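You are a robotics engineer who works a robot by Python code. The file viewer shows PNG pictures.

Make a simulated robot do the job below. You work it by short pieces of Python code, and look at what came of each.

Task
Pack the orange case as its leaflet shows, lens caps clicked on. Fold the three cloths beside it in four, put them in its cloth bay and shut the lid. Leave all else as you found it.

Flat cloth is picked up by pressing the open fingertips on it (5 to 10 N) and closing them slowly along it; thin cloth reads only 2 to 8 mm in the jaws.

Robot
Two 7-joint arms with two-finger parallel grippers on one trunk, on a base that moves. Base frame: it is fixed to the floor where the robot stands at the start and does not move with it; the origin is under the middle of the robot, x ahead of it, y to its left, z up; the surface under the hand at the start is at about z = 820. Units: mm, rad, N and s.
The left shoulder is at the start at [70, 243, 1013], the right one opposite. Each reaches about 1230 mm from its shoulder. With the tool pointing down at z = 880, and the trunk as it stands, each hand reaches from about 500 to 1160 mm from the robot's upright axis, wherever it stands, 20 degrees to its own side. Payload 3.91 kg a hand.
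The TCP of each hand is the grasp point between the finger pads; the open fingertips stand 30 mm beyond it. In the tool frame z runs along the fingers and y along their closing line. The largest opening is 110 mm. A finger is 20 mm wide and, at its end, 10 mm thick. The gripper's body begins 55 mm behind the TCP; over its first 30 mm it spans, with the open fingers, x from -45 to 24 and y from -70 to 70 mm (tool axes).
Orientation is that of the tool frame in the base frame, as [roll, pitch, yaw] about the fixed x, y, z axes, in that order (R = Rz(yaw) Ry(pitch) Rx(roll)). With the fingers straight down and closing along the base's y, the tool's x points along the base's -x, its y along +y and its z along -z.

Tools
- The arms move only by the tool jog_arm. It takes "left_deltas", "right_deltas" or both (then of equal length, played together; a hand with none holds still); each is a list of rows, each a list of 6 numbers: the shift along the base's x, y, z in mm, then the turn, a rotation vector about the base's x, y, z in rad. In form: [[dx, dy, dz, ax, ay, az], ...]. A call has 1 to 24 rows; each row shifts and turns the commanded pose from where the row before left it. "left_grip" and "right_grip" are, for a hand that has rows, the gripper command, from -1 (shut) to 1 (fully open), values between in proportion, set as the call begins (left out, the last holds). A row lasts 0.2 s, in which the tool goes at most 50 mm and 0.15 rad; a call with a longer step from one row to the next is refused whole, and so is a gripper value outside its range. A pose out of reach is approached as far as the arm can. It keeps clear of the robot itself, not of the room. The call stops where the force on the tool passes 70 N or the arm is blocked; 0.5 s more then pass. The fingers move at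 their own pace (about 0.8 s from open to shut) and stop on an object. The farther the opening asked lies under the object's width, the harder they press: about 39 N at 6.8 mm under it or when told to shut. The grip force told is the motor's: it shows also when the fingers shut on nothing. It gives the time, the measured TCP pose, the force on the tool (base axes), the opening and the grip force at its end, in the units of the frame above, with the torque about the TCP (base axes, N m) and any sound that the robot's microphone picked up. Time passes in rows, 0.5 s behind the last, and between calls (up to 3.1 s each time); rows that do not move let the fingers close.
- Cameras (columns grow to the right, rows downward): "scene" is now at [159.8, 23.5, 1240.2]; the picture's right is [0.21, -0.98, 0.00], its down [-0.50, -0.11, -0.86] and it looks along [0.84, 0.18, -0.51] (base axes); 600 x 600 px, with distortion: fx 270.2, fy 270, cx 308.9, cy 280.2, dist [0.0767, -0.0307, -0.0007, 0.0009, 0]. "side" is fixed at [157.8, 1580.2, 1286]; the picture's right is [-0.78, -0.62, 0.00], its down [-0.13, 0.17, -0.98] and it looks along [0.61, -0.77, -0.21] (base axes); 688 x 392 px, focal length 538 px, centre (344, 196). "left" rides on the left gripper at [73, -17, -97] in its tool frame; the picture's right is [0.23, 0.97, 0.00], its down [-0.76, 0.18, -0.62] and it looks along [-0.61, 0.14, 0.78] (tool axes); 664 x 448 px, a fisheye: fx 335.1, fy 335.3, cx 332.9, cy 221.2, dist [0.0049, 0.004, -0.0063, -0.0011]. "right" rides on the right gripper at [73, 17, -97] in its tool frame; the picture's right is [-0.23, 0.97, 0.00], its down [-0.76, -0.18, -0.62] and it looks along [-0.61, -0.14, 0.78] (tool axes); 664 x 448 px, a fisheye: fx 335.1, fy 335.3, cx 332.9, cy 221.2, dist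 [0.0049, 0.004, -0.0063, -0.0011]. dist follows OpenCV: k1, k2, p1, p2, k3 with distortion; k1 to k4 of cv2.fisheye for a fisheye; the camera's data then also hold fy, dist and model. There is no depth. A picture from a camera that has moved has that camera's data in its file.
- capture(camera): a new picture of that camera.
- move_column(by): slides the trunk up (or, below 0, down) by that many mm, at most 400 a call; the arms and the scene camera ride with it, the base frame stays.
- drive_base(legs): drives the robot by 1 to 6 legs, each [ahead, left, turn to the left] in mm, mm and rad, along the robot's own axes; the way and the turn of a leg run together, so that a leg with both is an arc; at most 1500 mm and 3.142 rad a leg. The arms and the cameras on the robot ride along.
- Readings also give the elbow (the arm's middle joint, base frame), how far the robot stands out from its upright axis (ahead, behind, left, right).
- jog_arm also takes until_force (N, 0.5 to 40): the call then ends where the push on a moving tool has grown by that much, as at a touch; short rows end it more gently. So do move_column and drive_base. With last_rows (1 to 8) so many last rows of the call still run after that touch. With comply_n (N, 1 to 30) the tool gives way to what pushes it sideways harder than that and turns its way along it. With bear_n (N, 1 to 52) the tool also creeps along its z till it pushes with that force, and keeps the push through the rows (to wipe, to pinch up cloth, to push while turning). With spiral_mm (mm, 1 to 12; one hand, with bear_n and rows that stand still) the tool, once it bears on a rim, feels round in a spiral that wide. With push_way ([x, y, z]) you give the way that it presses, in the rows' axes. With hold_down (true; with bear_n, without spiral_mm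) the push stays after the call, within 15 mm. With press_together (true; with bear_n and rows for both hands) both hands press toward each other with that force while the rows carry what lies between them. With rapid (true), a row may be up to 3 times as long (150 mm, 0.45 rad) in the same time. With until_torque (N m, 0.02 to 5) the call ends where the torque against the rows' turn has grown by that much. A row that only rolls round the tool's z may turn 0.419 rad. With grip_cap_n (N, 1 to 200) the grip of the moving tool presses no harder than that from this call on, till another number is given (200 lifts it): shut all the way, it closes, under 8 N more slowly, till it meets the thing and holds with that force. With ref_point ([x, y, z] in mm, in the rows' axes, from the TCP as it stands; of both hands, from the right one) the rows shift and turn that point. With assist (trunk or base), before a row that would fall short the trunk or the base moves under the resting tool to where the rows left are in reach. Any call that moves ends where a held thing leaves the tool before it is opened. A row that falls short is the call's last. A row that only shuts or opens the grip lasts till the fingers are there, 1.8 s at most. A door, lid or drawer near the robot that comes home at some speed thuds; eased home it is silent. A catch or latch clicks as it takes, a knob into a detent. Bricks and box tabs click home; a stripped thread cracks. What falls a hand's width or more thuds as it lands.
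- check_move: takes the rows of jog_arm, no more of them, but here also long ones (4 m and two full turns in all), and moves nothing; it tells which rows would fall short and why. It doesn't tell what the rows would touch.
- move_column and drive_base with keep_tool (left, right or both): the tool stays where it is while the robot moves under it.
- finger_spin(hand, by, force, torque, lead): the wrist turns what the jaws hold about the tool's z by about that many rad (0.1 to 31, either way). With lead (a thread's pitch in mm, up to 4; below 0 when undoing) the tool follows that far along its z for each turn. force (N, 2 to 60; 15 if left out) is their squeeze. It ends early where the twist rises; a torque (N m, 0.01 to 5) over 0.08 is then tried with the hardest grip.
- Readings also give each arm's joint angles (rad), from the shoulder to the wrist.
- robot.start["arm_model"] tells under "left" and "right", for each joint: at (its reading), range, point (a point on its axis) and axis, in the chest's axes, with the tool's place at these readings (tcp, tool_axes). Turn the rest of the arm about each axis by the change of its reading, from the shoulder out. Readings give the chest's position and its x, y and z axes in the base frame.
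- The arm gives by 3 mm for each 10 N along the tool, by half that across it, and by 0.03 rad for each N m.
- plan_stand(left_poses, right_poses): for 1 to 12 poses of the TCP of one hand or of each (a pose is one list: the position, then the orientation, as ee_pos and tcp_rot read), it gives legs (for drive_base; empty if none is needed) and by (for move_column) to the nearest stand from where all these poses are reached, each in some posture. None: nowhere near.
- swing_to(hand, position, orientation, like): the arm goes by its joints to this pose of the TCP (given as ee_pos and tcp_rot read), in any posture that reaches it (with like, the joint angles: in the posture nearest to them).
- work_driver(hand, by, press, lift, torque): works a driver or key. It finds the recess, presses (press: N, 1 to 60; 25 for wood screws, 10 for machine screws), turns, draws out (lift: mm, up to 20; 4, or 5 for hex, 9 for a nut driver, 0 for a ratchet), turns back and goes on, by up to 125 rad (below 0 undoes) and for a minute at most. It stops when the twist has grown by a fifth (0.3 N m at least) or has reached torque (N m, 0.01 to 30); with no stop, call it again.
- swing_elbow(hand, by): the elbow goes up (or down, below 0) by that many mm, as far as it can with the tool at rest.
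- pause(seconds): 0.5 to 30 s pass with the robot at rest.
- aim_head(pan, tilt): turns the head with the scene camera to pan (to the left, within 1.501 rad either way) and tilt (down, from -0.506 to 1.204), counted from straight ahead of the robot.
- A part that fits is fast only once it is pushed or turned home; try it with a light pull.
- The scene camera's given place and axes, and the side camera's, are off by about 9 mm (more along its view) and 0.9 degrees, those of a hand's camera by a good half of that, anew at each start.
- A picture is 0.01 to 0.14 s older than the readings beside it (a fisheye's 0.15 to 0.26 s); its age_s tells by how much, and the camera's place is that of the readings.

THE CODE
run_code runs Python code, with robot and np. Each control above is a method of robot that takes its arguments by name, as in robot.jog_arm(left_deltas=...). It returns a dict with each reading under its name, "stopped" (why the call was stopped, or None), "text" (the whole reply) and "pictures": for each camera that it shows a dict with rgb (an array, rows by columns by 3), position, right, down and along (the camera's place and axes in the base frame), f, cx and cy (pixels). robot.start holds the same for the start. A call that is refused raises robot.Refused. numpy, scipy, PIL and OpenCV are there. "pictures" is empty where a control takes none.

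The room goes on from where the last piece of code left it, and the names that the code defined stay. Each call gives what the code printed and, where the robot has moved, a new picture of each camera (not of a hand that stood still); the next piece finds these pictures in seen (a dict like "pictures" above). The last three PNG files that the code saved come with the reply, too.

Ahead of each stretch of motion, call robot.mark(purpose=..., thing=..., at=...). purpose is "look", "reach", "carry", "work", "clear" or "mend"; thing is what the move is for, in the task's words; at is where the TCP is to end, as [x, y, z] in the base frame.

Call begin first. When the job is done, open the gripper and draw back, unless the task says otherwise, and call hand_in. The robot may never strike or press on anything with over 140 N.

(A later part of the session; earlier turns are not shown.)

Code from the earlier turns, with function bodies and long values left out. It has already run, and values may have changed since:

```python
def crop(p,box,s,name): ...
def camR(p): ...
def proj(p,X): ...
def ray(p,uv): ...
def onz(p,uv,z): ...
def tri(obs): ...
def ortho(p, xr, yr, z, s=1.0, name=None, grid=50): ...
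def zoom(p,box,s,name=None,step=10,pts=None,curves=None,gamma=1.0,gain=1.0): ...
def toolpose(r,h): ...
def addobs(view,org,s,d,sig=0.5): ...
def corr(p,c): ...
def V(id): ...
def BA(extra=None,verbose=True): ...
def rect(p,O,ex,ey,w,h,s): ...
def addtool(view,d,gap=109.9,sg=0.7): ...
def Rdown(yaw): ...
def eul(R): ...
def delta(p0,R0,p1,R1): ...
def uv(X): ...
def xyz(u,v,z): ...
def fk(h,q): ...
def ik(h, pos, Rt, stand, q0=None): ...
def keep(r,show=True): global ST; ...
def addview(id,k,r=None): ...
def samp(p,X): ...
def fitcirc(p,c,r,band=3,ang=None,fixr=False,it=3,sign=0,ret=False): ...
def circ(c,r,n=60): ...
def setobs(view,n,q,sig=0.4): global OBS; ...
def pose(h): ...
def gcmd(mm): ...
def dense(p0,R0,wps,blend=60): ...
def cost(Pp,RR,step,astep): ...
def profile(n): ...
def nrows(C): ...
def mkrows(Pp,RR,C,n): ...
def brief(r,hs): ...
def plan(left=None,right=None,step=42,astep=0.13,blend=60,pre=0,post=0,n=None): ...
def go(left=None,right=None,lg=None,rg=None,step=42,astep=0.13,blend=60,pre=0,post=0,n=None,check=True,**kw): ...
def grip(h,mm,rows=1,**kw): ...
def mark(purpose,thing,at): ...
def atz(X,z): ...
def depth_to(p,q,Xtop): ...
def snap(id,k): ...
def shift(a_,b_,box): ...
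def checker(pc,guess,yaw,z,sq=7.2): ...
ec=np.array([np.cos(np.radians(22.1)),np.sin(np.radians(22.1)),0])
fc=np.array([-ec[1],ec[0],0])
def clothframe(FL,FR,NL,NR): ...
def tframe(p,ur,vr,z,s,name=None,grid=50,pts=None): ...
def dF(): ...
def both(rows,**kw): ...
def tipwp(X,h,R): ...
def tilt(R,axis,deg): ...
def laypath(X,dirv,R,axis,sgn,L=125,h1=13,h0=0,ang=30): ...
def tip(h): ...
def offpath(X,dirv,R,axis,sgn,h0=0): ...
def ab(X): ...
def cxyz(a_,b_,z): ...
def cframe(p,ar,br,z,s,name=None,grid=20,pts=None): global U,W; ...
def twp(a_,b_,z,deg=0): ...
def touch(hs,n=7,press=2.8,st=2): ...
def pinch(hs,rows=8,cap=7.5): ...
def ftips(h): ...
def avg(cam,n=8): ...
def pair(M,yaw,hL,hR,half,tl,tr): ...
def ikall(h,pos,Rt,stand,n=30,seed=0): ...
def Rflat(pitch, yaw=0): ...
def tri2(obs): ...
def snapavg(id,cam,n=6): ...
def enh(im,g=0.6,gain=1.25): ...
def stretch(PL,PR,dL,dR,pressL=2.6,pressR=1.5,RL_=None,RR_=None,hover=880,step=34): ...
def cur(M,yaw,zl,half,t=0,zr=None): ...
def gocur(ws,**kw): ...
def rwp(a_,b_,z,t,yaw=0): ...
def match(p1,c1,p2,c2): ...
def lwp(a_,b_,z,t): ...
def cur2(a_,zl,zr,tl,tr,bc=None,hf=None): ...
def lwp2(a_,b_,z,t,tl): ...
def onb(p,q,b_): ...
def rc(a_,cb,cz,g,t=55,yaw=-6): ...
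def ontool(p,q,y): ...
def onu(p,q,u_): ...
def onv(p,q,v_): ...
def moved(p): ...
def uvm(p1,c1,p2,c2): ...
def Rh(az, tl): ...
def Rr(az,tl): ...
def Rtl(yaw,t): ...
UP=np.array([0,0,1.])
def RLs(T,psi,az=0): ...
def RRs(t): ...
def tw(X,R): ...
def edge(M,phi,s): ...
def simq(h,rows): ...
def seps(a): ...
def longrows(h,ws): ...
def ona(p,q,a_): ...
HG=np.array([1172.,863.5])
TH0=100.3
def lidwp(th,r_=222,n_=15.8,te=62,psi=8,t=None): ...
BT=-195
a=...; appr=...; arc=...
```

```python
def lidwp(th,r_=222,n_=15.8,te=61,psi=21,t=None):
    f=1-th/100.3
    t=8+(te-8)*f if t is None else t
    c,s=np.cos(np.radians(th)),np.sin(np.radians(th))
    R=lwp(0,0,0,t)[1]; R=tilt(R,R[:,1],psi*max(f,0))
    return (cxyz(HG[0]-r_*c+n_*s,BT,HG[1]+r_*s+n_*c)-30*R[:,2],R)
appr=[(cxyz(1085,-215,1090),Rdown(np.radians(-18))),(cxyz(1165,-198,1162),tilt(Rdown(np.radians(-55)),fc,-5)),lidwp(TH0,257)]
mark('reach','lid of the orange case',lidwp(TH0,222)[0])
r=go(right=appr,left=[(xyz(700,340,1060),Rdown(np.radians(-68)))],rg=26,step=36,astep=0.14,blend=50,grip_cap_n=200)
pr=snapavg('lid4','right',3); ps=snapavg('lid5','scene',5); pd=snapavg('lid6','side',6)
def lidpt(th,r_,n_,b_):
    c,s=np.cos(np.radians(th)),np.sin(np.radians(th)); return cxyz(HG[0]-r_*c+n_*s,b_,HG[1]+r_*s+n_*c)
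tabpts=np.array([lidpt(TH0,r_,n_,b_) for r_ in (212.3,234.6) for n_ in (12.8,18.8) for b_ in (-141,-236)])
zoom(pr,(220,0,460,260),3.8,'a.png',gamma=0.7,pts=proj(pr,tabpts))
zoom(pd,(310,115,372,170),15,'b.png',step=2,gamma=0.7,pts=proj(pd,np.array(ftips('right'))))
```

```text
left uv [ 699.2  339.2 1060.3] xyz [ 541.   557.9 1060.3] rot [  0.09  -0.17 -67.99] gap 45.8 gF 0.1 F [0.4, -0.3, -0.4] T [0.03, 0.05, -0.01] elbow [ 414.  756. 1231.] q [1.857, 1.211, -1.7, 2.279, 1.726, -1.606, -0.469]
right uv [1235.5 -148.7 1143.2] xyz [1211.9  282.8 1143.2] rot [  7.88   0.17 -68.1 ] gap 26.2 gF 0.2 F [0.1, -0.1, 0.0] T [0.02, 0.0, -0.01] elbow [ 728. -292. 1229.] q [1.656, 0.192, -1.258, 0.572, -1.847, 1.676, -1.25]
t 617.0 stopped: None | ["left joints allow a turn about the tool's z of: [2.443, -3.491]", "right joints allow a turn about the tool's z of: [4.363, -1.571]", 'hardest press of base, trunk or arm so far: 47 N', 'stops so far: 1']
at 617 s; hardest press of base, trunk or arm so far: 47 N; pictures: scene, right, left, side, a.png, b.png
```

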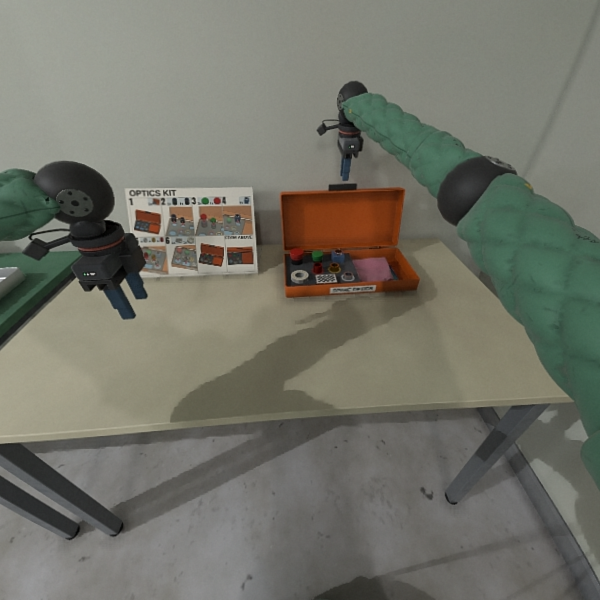

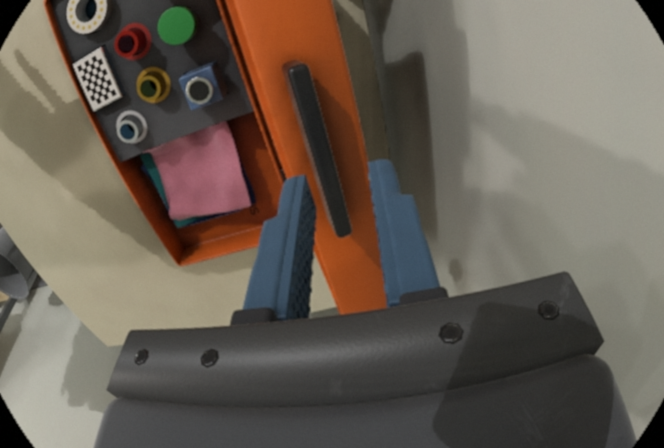

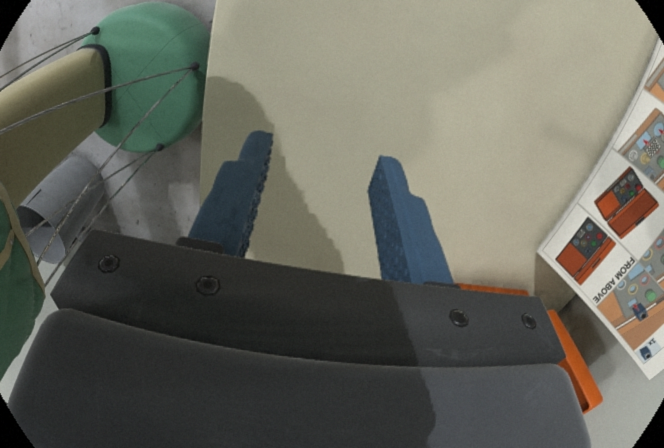

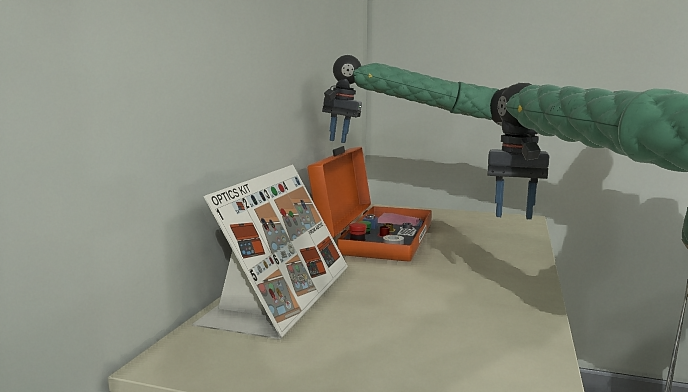

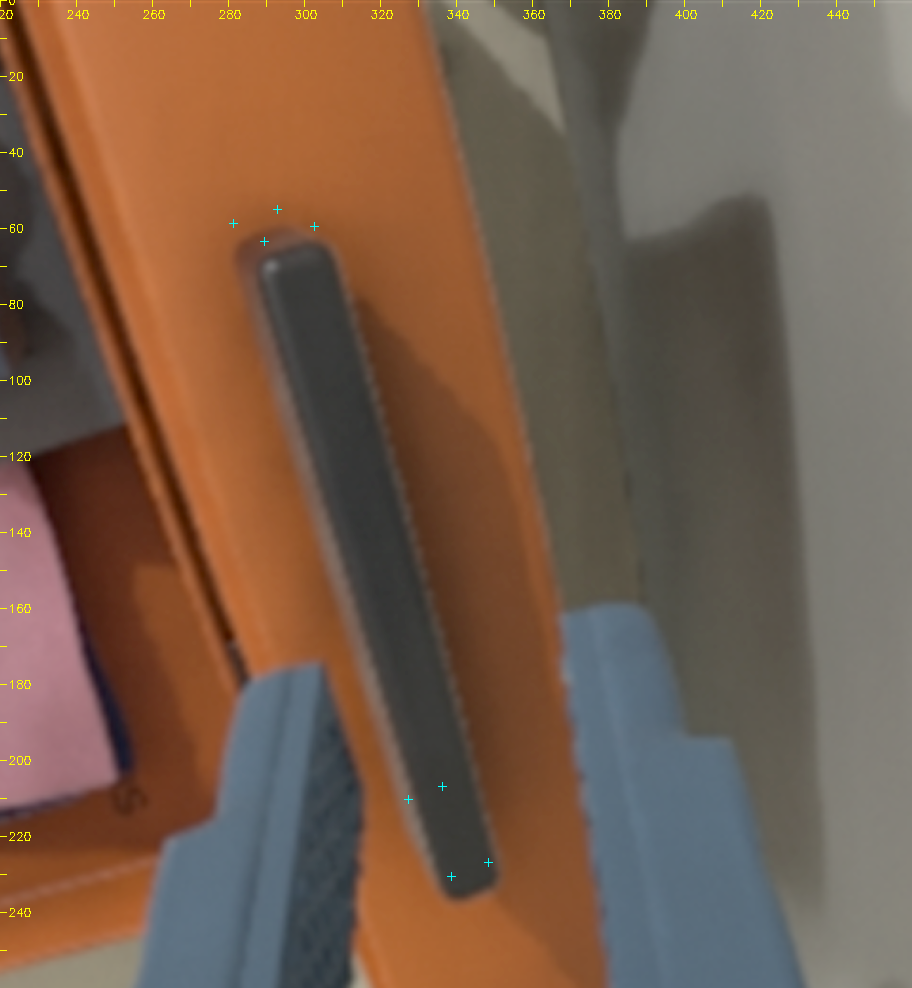

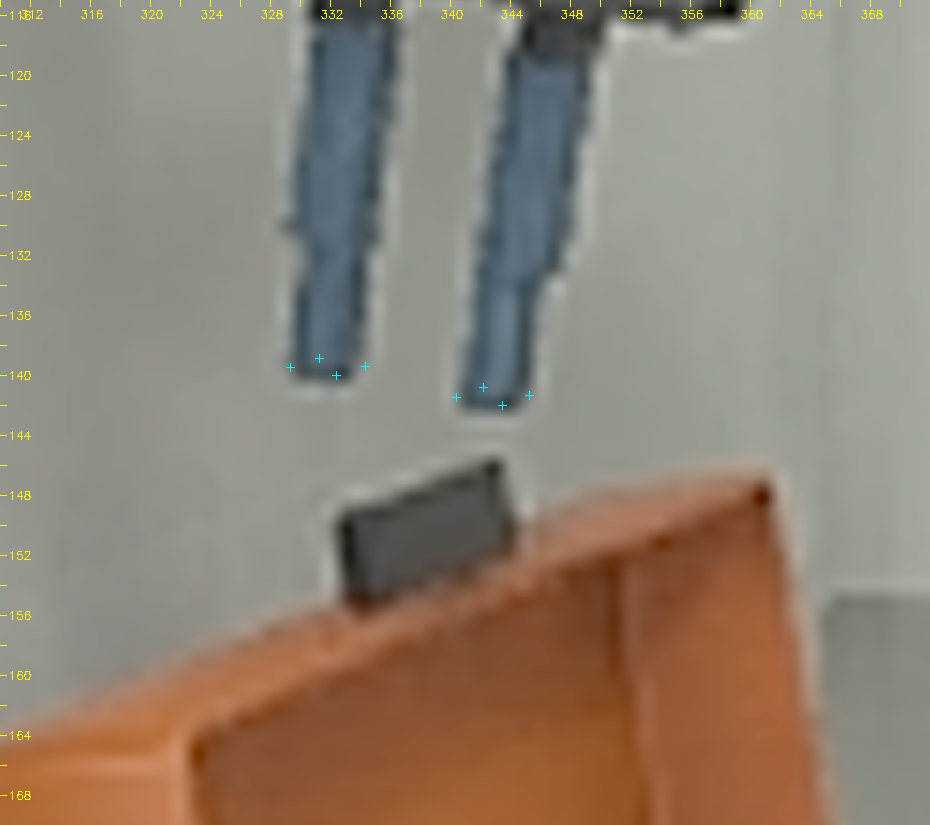

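```python
GAP=19
def lidc(th,dn=0,dr=0):
    t=np.interp(th,[0,12,25,40,60,80,100.3],[61,61,57,48,32,18,8]); psi=np.interp(th,[0,12,30,60],[21,18,10,0]); clr=np.interp(th,[0,15,40,80,100.3],[2,3,4.5,4,2.5])
    R=lwp(0,0,0,t)[1]; R=tilt(R,R[:,1],psi)
    c,s=np.cos(np.radians(th)),np.sin(np.radians(th)); rad=-c*ec+s*UP
    off=min((R@[x,y,0])@rad for x in(-10,10) for y in(-GAP/2-10,GAP/2+10))
    r_=np.interp(th,[0,100],[212.3,213.3])+clr-off+dr; phi=np.radians(t-90+th)
    n_=16.5+np.tan(phi)*(235-r_+dr)/2+dn
    return (lidpt(th,r_,n_,BT)-30*R[:,2],R)
for th in (100.3,80,60,40,25,12,5,0):
    p,R=lidc(th); c,s=np.cos(np.radians(th)),np.sin(np.radians(th)); H0=cxyz(HG[0],0,HG[1]); rad=-c*ec+s*UP; nn_=s*ec+c*UP
    print(th,[(round((p+R@[x,y,30]-H0)@rad,1),round((p+R@[x,y,30]-H0)@nn_,1)) for y in(-GAP/2,GAP/2) for x in (-10,10)])
arc=[lidc(th) for th in np.linspace(TH0,0,16)]
print(robot.check_move(right_deltas=longrows('right',arc+[lidc(0,-7),lidc(0,-2,25)]))['text'])
a=plan(right=arc,step=30,astep=0.14,blend=5)
for o in simq('right',a['right_deltas'])[1::2]: print(*o)
r=go(right=[lidc(TH0,0,12),lidc(TH0)],rg=GAP,step=9,blend=4)
pr=snapavg('lid7','right',2); zoom(pr,(220,0,460,280),3.4,'a.png',gamma=0.7)
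```

```text
100.3 [(np.float64(218.9), np.float64(9.6)), (np.float64(218.9), np.float64(9.6)), (np.float64(224.9), np.float64(27.7)), (np.float64(224.9), np.float64(27.7))]
80 [(np.float64(218.5), np.float64(8.2)), (np.float64(218.5), np.float64(8.2)), (np.float64(221.1), np.float64(27.0)), (np.float64(221.1), np.float64(27.0))]
60 [(np.float64(217.5), np.float64(7.3)), (np.float64(217.5), np.float64(7.3)), (np.float64(218.2), np.float64(26.3)), (np.float64(218.2), np.float64(26.3))]
40 [(np.float64(218.2), np.float64(6.7)), (np.float64(220.5), np.float64(6.8)), (np.float64(217.5), np.float64(25.7)), (np.float64(219.9), np.float64(25.8))]
25 [(np.float64(220.2), np.float64(5.8)), (np.float64(224.4), np.float64(6.4)), (np.float64(217.5), np.float64(24.6)), (np.float64(221.7), np.float64(25.2))]
12 [(np.float64(223.7), np.float64(4.8)), (np.float64(229.6), np.float64(6.6)), (np.float64(218.1), np.float64(23.0)), (np.float64(224.1), np.float64(24.8))]
5 [(np.float64(226.5), np.float64(4.4)), (np.float64(232.7), np.float64(7.1)), (np.float64(218.8), np.float64(21.7)), (np.float64(224.9), np.float64(24.5))]
0 [(np.float64(228.4), np.float64(4.2)), (np.float64(234.6), np.float64(7.7)), (np.float64(219.1), np.float64(20.8)), (np.float64(225.4), np.float64(24.3))]
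every row is in reach
[ 1.61  0.23 -1.26  0.66 -1.85  1.66 -1.21] 0.0 [ 730. -312. 1205.]
[ 1.56  0.43 -1.24  1.1  -1.89  1.62 -0.99] 0.0 [ 703. -415. 1176.]
[ 1.5   0.57 -1.23  1.42 -1.97  1.55 -0.83] 0.0 [ 670. -484. 1150.]
[ 1.43  0.69 -1.23  1.68 -2.11  1.44 -0.69] 0.0 [ 633. -540. 1122.]
[ 1.32  0.81 -1.22  1.89 -2.29  1.26 -0.58] 0.0 [ 586. -588. 1086.]
[ 1.2   0.9  -1.21  2.02 -2.49  1.07 -0.5 ] 0.0 [ 540. -623. 1050.]
[ 1.07  0.96 -1.21  2.08 -2.65  0.87 -0.45] 0.0 [ 498. -646. 1020.]
[ 0.98  0.98 -1.22  2.07 -2.73  0.74 -0.43] 0.0 [ 476. -653. 1001.]
right uv [1231.9 -149.3 1109. ] xyz [1208.7  281.  1109. ] rot [  8.28  -0.11 -67.59] gap 18.9 gF 0.0 F [0.3, 0.3, 1.1] T [-0.01, 0.04, -0.01] elbow [ 727. -312. 1206.] q [1.614, 0.229, -1.267, 0.651, -1.852, 1.648, -1.22]
t 618.2 stopped: None | ["right joints allow a turn about the tool's z of: [4.363, -1.745]", 'hardest press of base, trunk or arm so far: 47 N', 'stops so far: 1']
at 618 s; hardest press of base, trunk or arm so far: 47 N; pictures: scene, right, side, a.png
```

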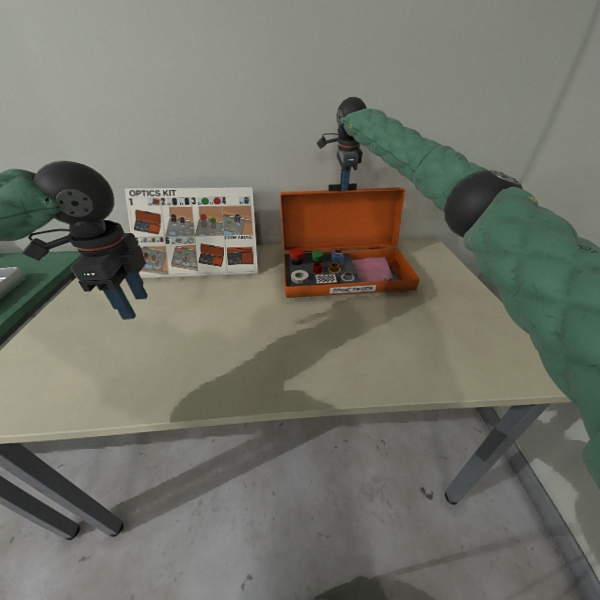

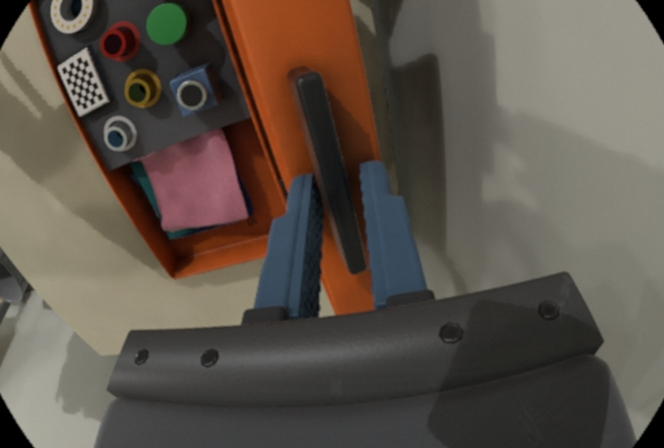

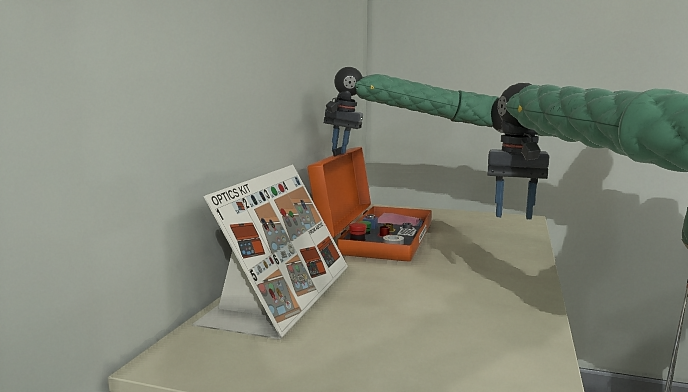

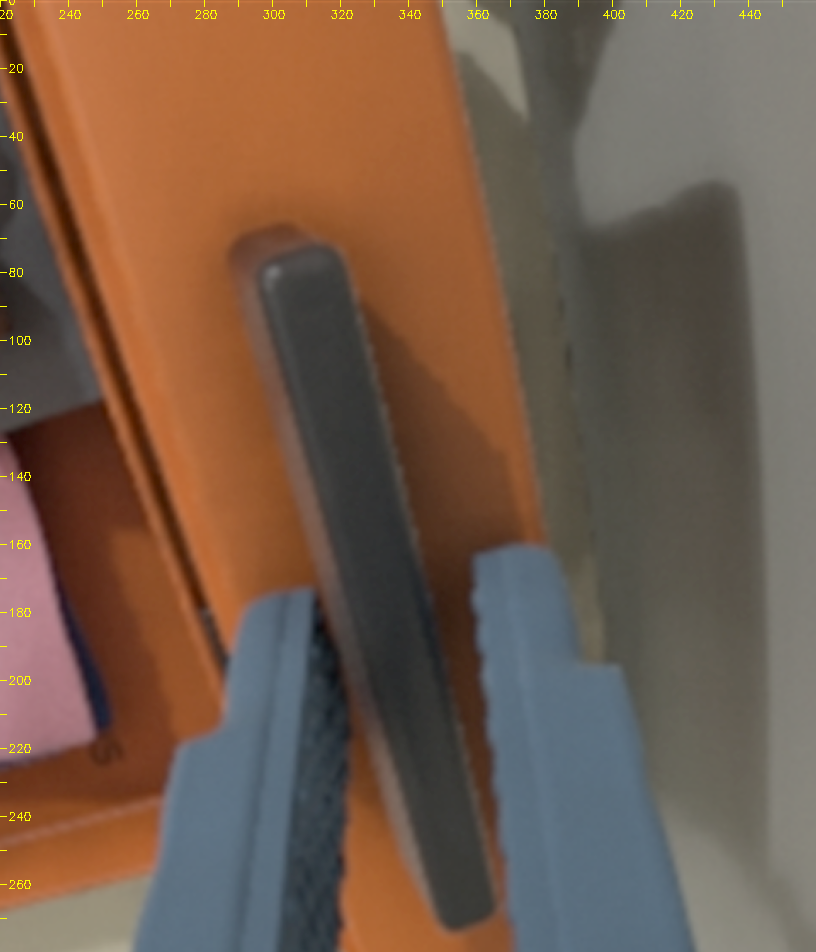

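```python
mark('work','lid of the orange case',lidc(0)[0])
r=go(right=[lidc(th,0,1.2) for th in (97,90,82,74,66)],step=14,blend=8)
pr=snapavg('lid8','right',2); pd=snapavg('lid9','side',4)
zoom(pr,(220,0,460,280),3.4,'a.png',gamma=0.7)
q=proj(pd,tip('right')); zoom(pd,(q[0]-35,q[1]-30,q[0]+35,q[1]+25),13,'b.png',step=5,gamma=0.7)
```

```text
right uv [1091.  -155.5 1096.1] xyz [1078.4  227.  1096.1] rot [ 27.88   0.17 -68.1 ] gap 19.2 gF 0.0 F [-0.1, -0.2, 0.1] T [0.02, 0.0, 0.0] elbow [ 653. -506. 1137.] q [1.468, 0.613, -1.223, 1.52, -2.033, 1.508, -0.768]
t 621.4 stopped: None | ["right joints allow a turn about the tool's z of: [4.189, -2.269]", 'hardest press of base, trunk or arm so far: 47 N', 'stops so far: 1']
at 621 s; hardest press of base, trunk or arm so far: 47 N; pictures: scene, right, side, a.png, b.png
```

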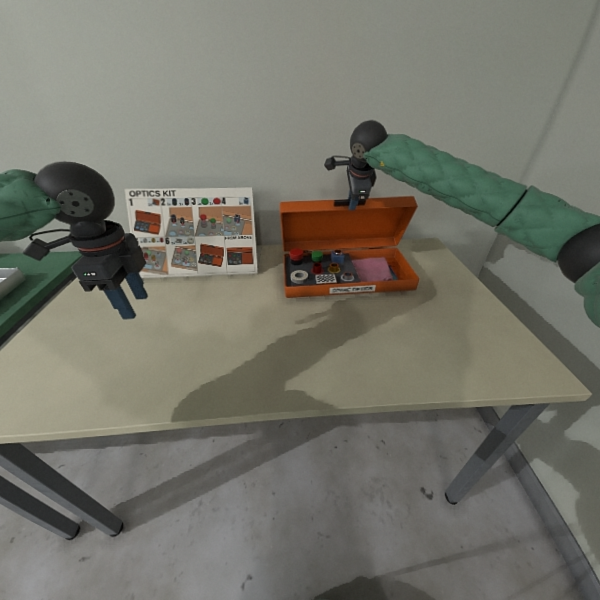

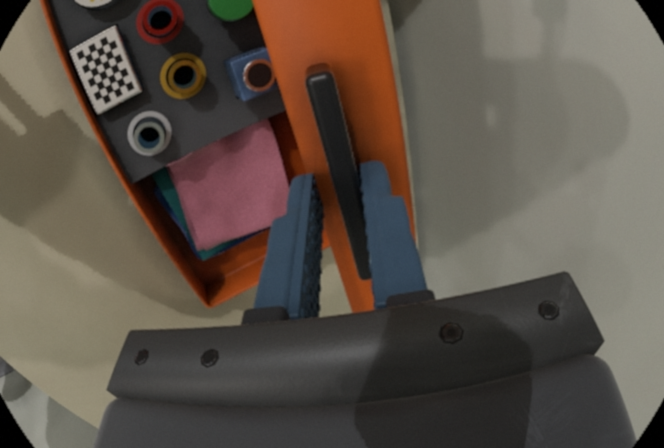

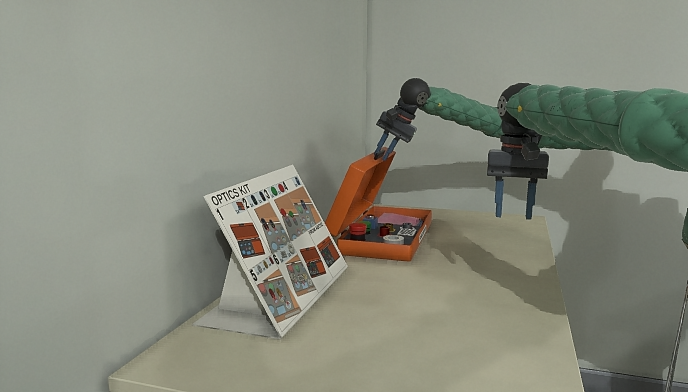

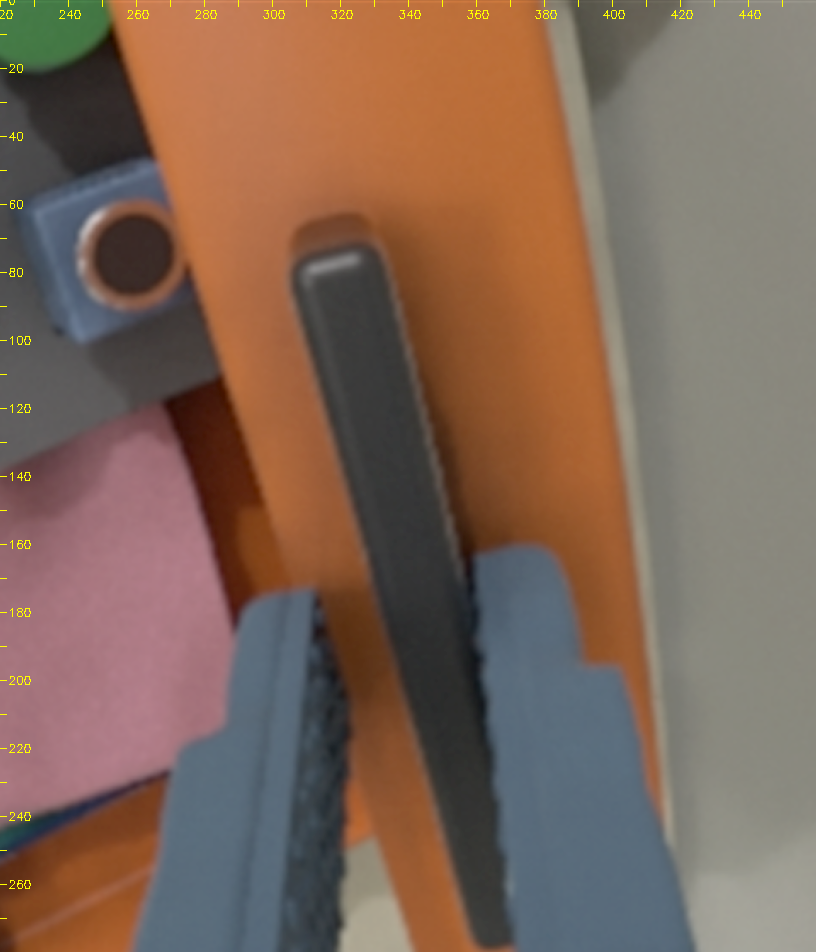

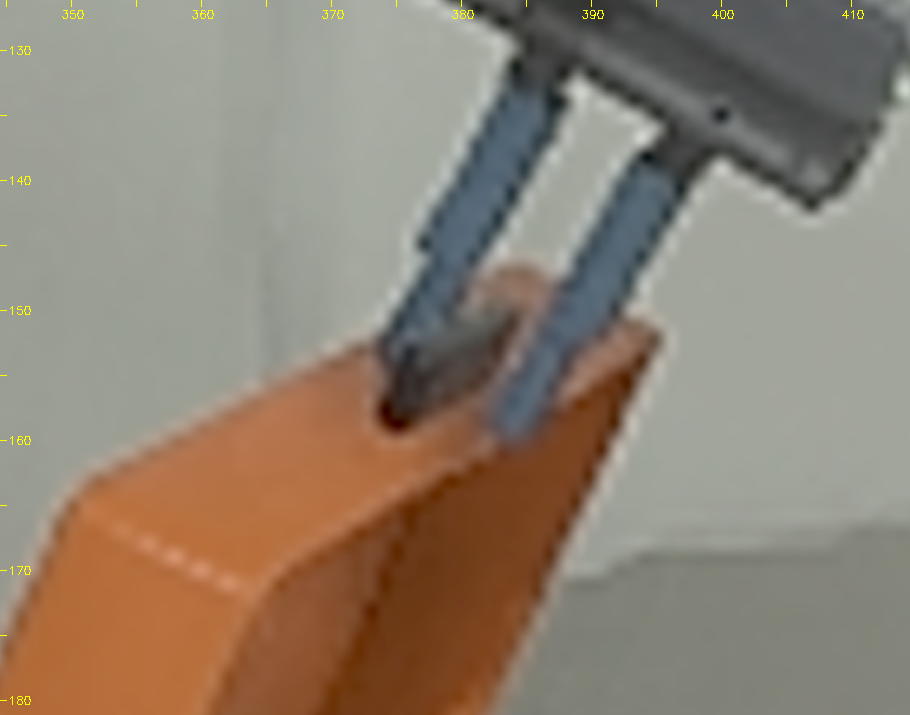

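```python
r=go(right=[lidc(th,0,dr) for th,dr in ((58,1),(49,0.8),(40,0.6),(32,0.5),(25,0.5),(18,0.5),(12,0.5),(7,0.5))],step=18,blend=8)
pr=snapavg('lid10','right',2); pd=snapavg('lid11','side',4)
zoom(pr,(220,0,460,280),3.4,'a.png',gamma=0.7)
q=proj(pd,tip('right')); zoom(pd,(q[0]-60,q[1]-35,q[0]+45,q[1]+40),9,'b.png',step=5,gamma=0.7)
```

```text
right uv [ 931.2 -171.4  919.3] xyz [933.7 157.4 919.3] rot [ 62.31   8.88 -51.08] gap 19.2 gF 1.0 F [-0.7, 0.1, -2.1] T [0.04, 0.08, 0.04] elbow [ 480. -648. 1000.] q [0.99, 0.967, -1.194, 2.066, -2.717, 0.789, -0.449]
t 624.8 stopped: None | ["right joints allow a turn about the tool's z of: [4.712, -2.967]", 'hardest press of base, trunk or arm so far: 47 N', 'stops so far: 1']
at 625 s; hardest press of base, trunk or arm so far: 47 N; pictures: scene, right, side, a.png, b.png
```

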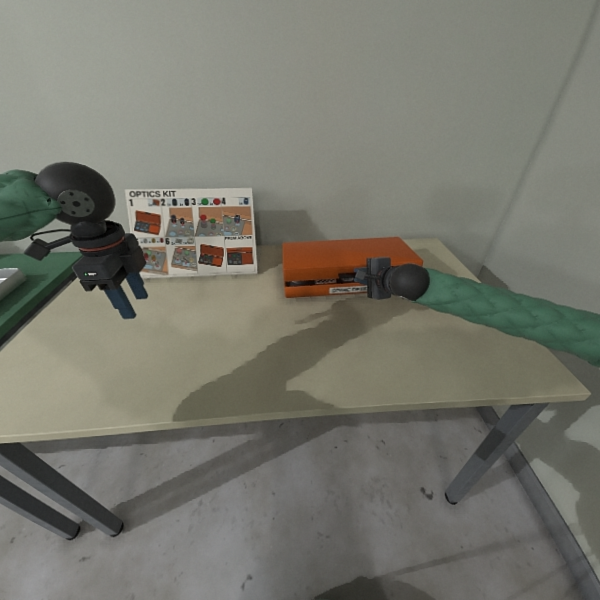

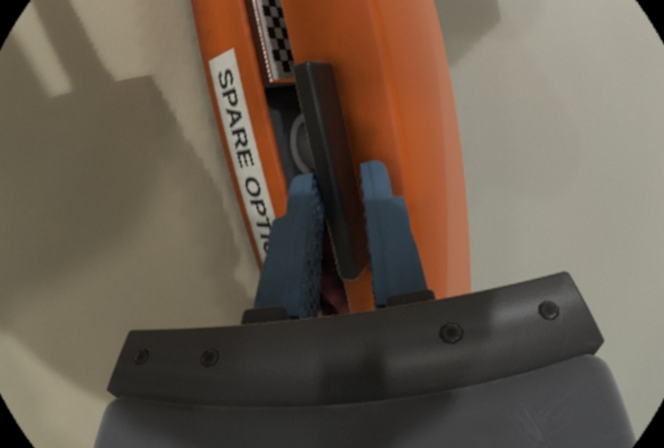

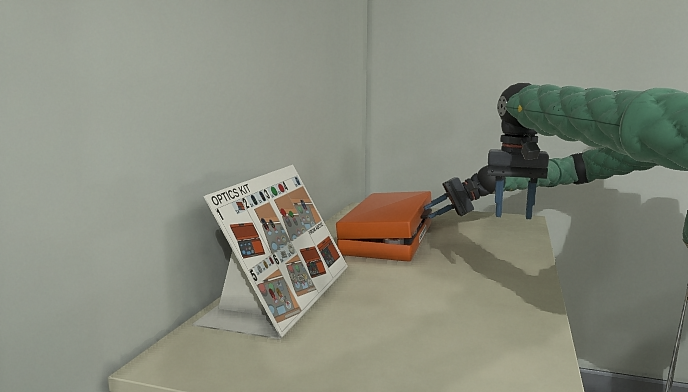

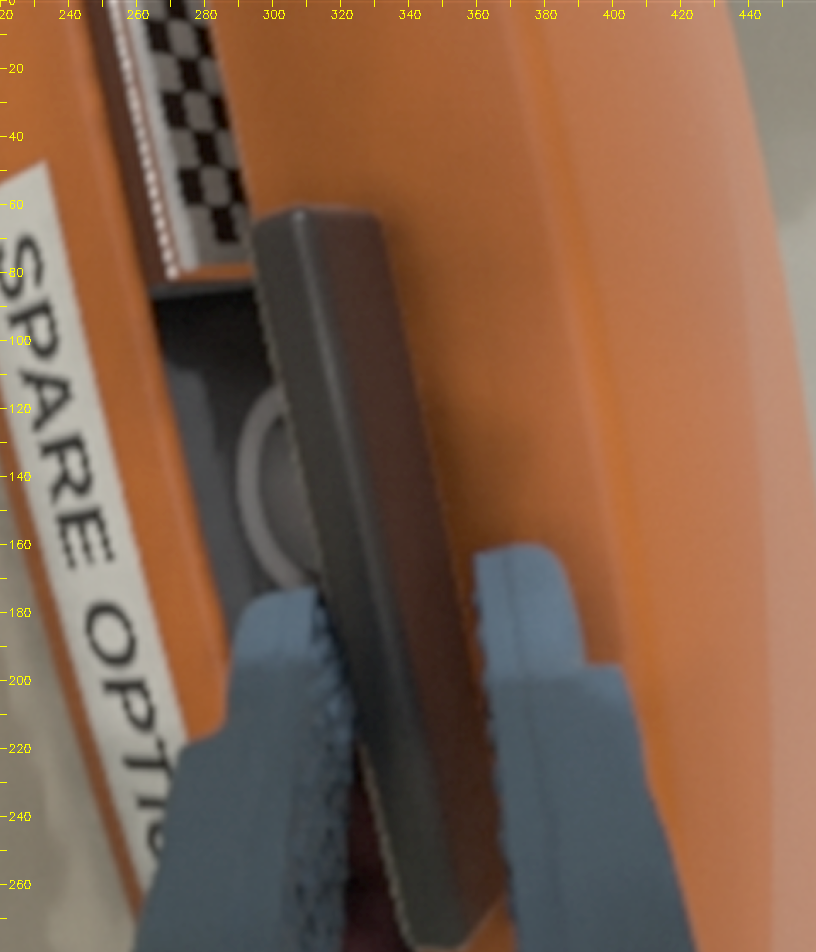

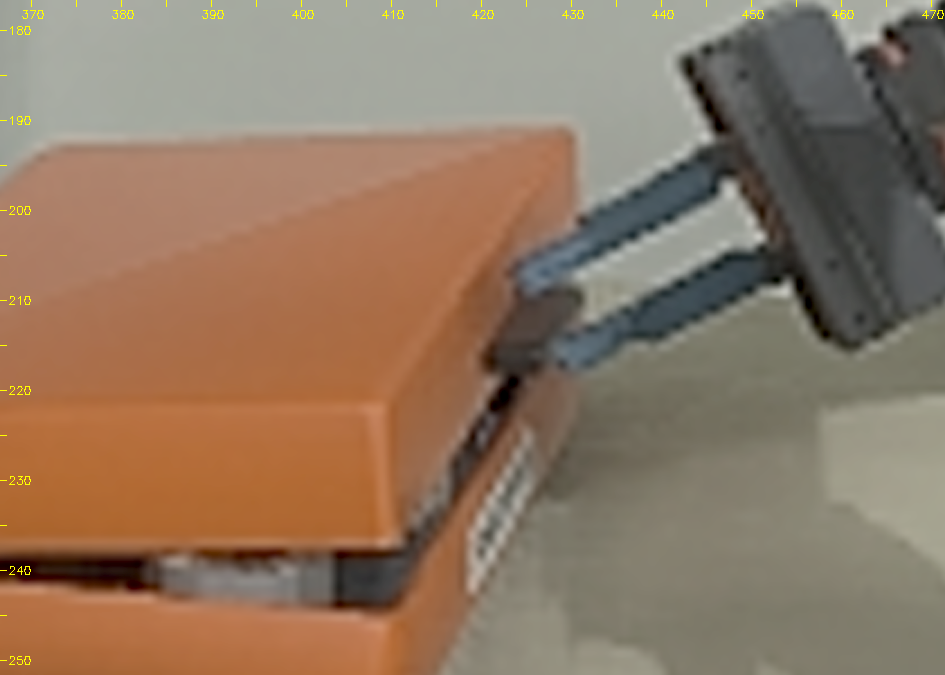

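```python
r=go(right=[lidc(3.5,0,0.5),lidc(0,0,0.5),lidc(0,-5,0.5)],step=4,blend=2,until_force=7)
print(r['text'][-400:])
pr=snapavg('lid12','right',2); pd=snapavg('lid13','side',5)
zoom(pr,(200,0,460,280),3.4,'a.png',gamma=0.7)
zoom(pd,(328,185,470,270),7,'b.png',step=5,gamma=0.7)
print([ab(x).round(1) for x in ftips('right')])
```

```text
right uv [ 927.3 -172.   894.8] xyz [930.2 155.5 894.8] rot [ 62.89  10.2  -49.48] gap 19.2 gF 1.3 F [0.9, -0.1, 2.2] T [0.05, -0.09, 0.0] elbow [ 471. -650.  991.] q [0.953, 0.974, -1.201, 2.053, -2.747, 0.721, -0.436]
t 627.4 stopped: stopped in row 11 (right hand): the force on the tool changed by as much as was asked; the commanded pose now lies on the row's line, as far along as the tool got | ["right joints allow a turn about the tool's z of: [4.538, -2.793]", 'heard: thud', 'hardest press of base, trunk or arm so far: 47 N', 'stops so far: 1', "stopped in row 11 (right hand): the force on the tool changed by as much as was asked; the commanded pose now lies on the row's line, as far along as the tool got"]

chest position: [117.9, 65.8, 1171.7]
chest axes: [[0.9407, 0.3391, -0.0077], [-0.3391, 0.9407, -0.0006], [0.007, 0.0031, 1.0]]
head pan, tilt: [-0.052, 0.621]
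heard: thud
hardest press of base, trunk or arm so far: 47 N
stops so far: 1
stopped in row 11 (right hand): the force on the tool changed by as much as was asked; the commanded pose now lies on the row's line, as far along as the tool got
[array([ 943.4, -204.4,  871.2]), array([ 938.6, -204.4,  862.4]), array([ 952.7, -204.5,  888. ]), array([ 957.5, -204.6,  896.7]), array([ 937.2, -185.8,  874.7]), array([ 932.4, -185.7,  865.9]), array([ 946.4, -185.9,  891.5]), array([ 951.3, -185.9,  900.3])]
at 627 s; hardest press of base, trunk or arm so far: 47 N; pictures: scene, right, side, a.png, b.png
```

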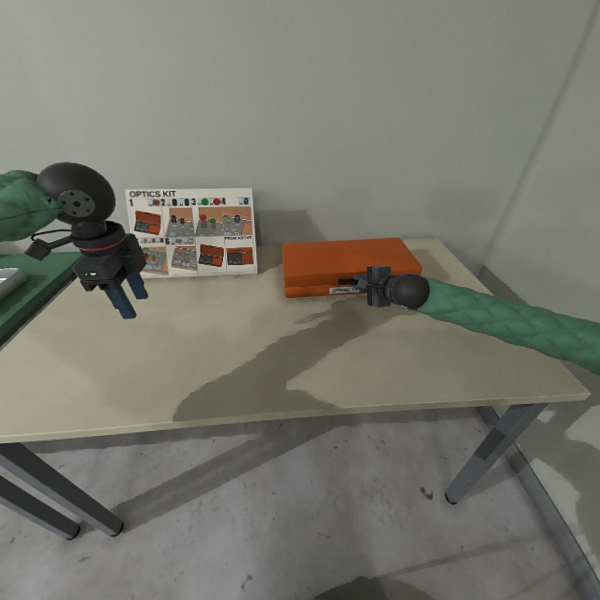

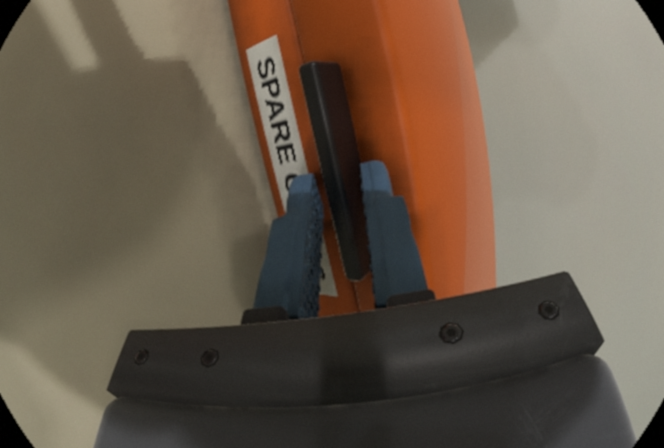

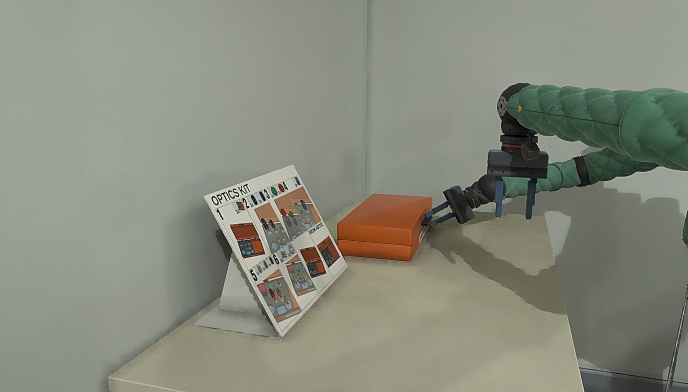

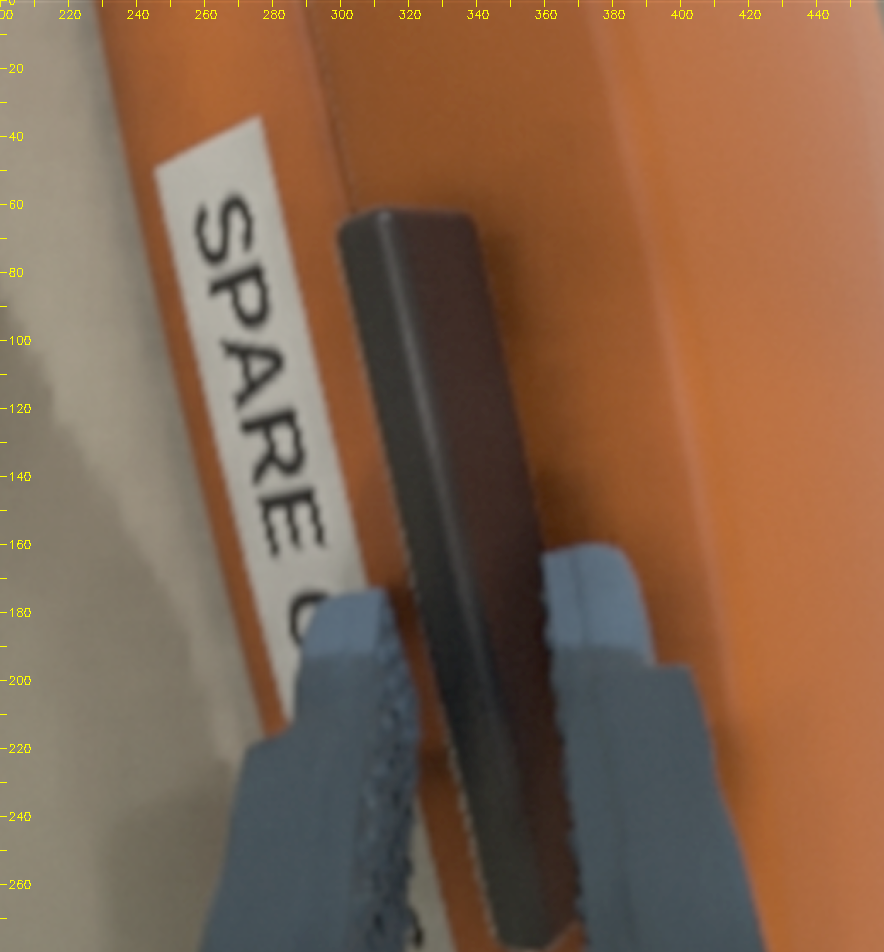

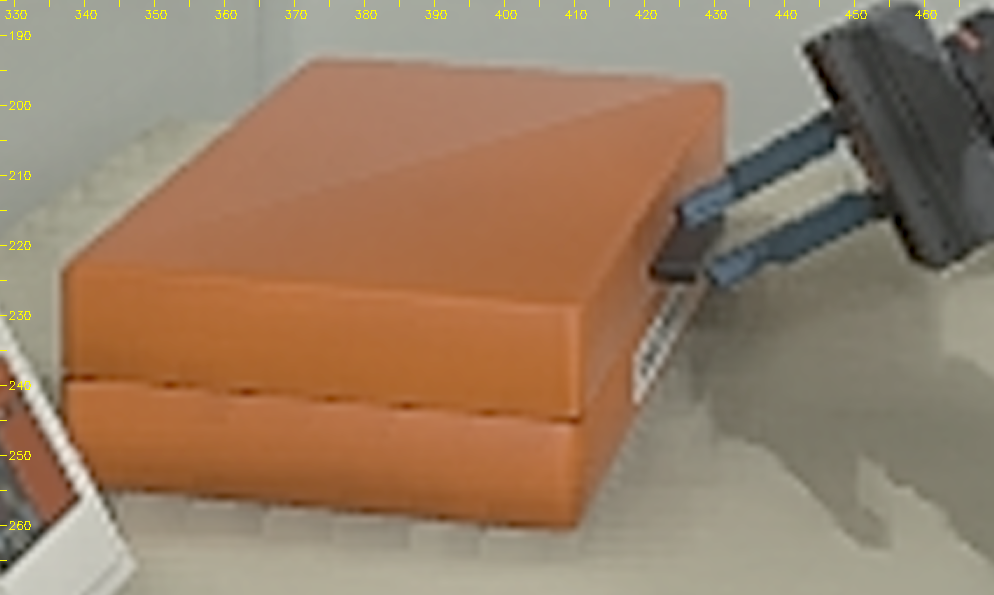

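```python
p,R=pose('right')
mark('clear','lid of the orange case',xyz(720,-260,1060))
r=go(right=[(p-8*ec+1.5*UP,R),(p-32*ec+2*UP,R)],step=14,blend=4)
r=go(right=[(xyz(820,-200,985),tilt(Rdown(np.radians(-60)),fc,-30)),(xyz(720,-260,1060),Rdown(np.radians(-68)))],rg=60,step=36,astep=0.14,blend=60)
ps=snapavg('end1','scene',8); pd=snapavg('end2','side',8); pr=snapavg('end3','right',3)
zoom(ps,(272,228,432,308),6.2,'a.png',gamma=0.7)
zoom(pd,(328,185,445,270),8,'b.png',step=5,gamma=0.7)
print(r['text'][-200:])
```

```text
right uv [ 894.9 -173.   896.2] xyz [900.1 143.5 896.2] rot [ 62.6   10.2  -49.48] gap 19.2 gF 0.2 F [0.0, 0.1, -0.1] T [0.01, -0.02, 0.0] elbow [ 453. -661.  991.] q [0.918, 1.007, -1.185, 2.124, -2.775, 0.75, -0.408]
t 628.7 stopped: None | ["right joints allow a turn about the tool's z of: [4.712, -2.793]", 'hardest press of base, trunk or arm so far: 47 N', 'stops so far: 1']
right uv [ 720.5 -261.  1059.9] xyz [ 766.3    1.2 1059.9] rot [ -0.21   0.17 -67.81] gap 60.2 gF 0.0 F [-0.4, 0.8, -0.2] T [-0.13, -0.07, 0.02] elbow [ 474. -684. 1132.] q [1.37, 1.082, -1.155, 2.229, -1.501, 1.81, -0.476]
t 631.4 stopped: None | ["right joints allow a turn about the tool's z of: [3.491, -2.443]", 'hardest press of base, trunk or arm so far: 47 N', 'stops so far: 1']
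5.4, 1172.5]
chest axes: [[0.9407, 0.3391, -0.0075], [-0.3391, 0.9407, -0.0003], [0.0069, 0.0028, 1.0]]
head pan, tilt: [-0.052, 0.621]
hardest press of base, trunk or arm so far: 47 N
stops so far: 1
at 631 s; hardest press of base, trunk or arm so far: 47 N; pictures: scene, right, side, a.png, b.png
```

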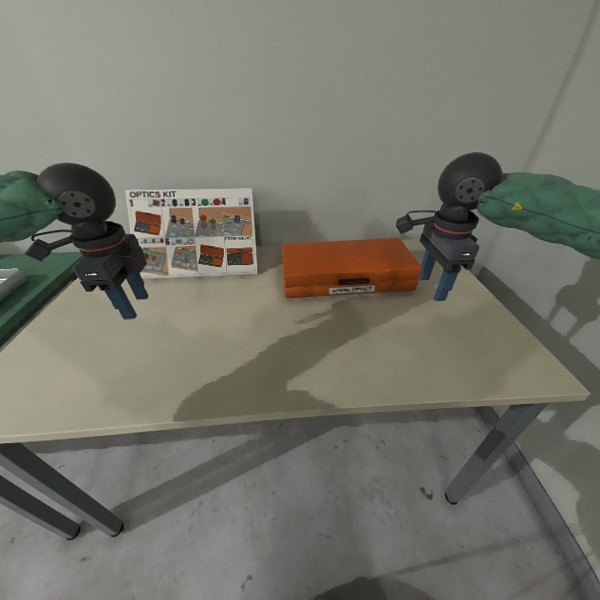

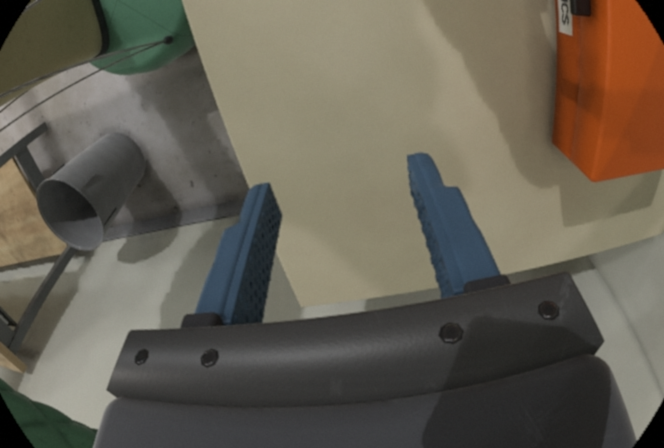

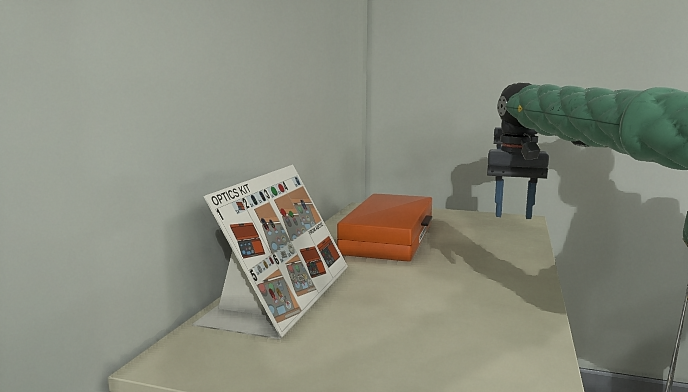

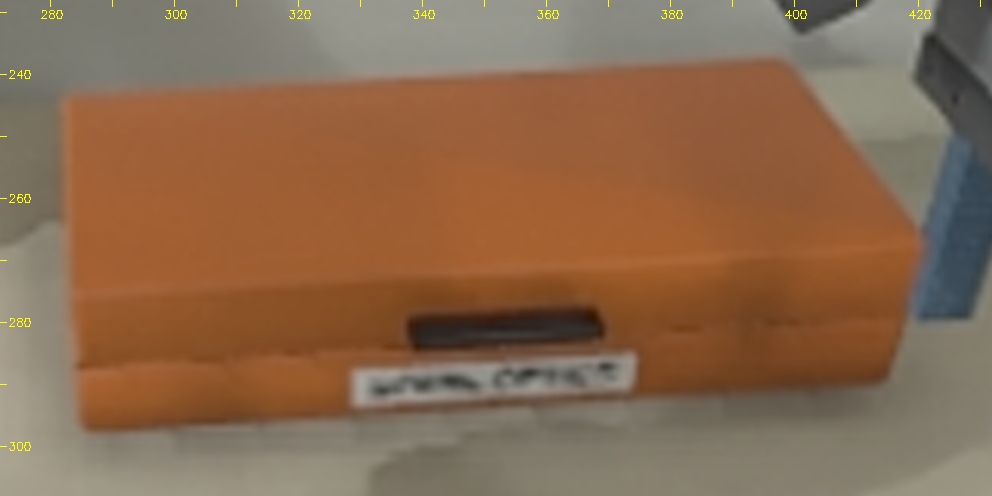

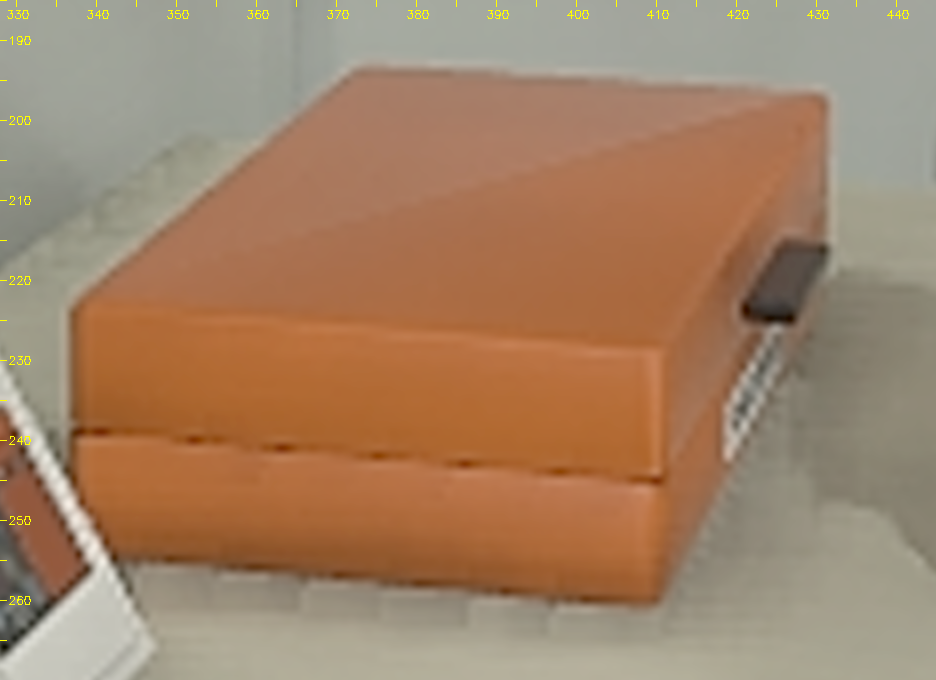

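Request:
hand_in()

```text
Handed in.
```

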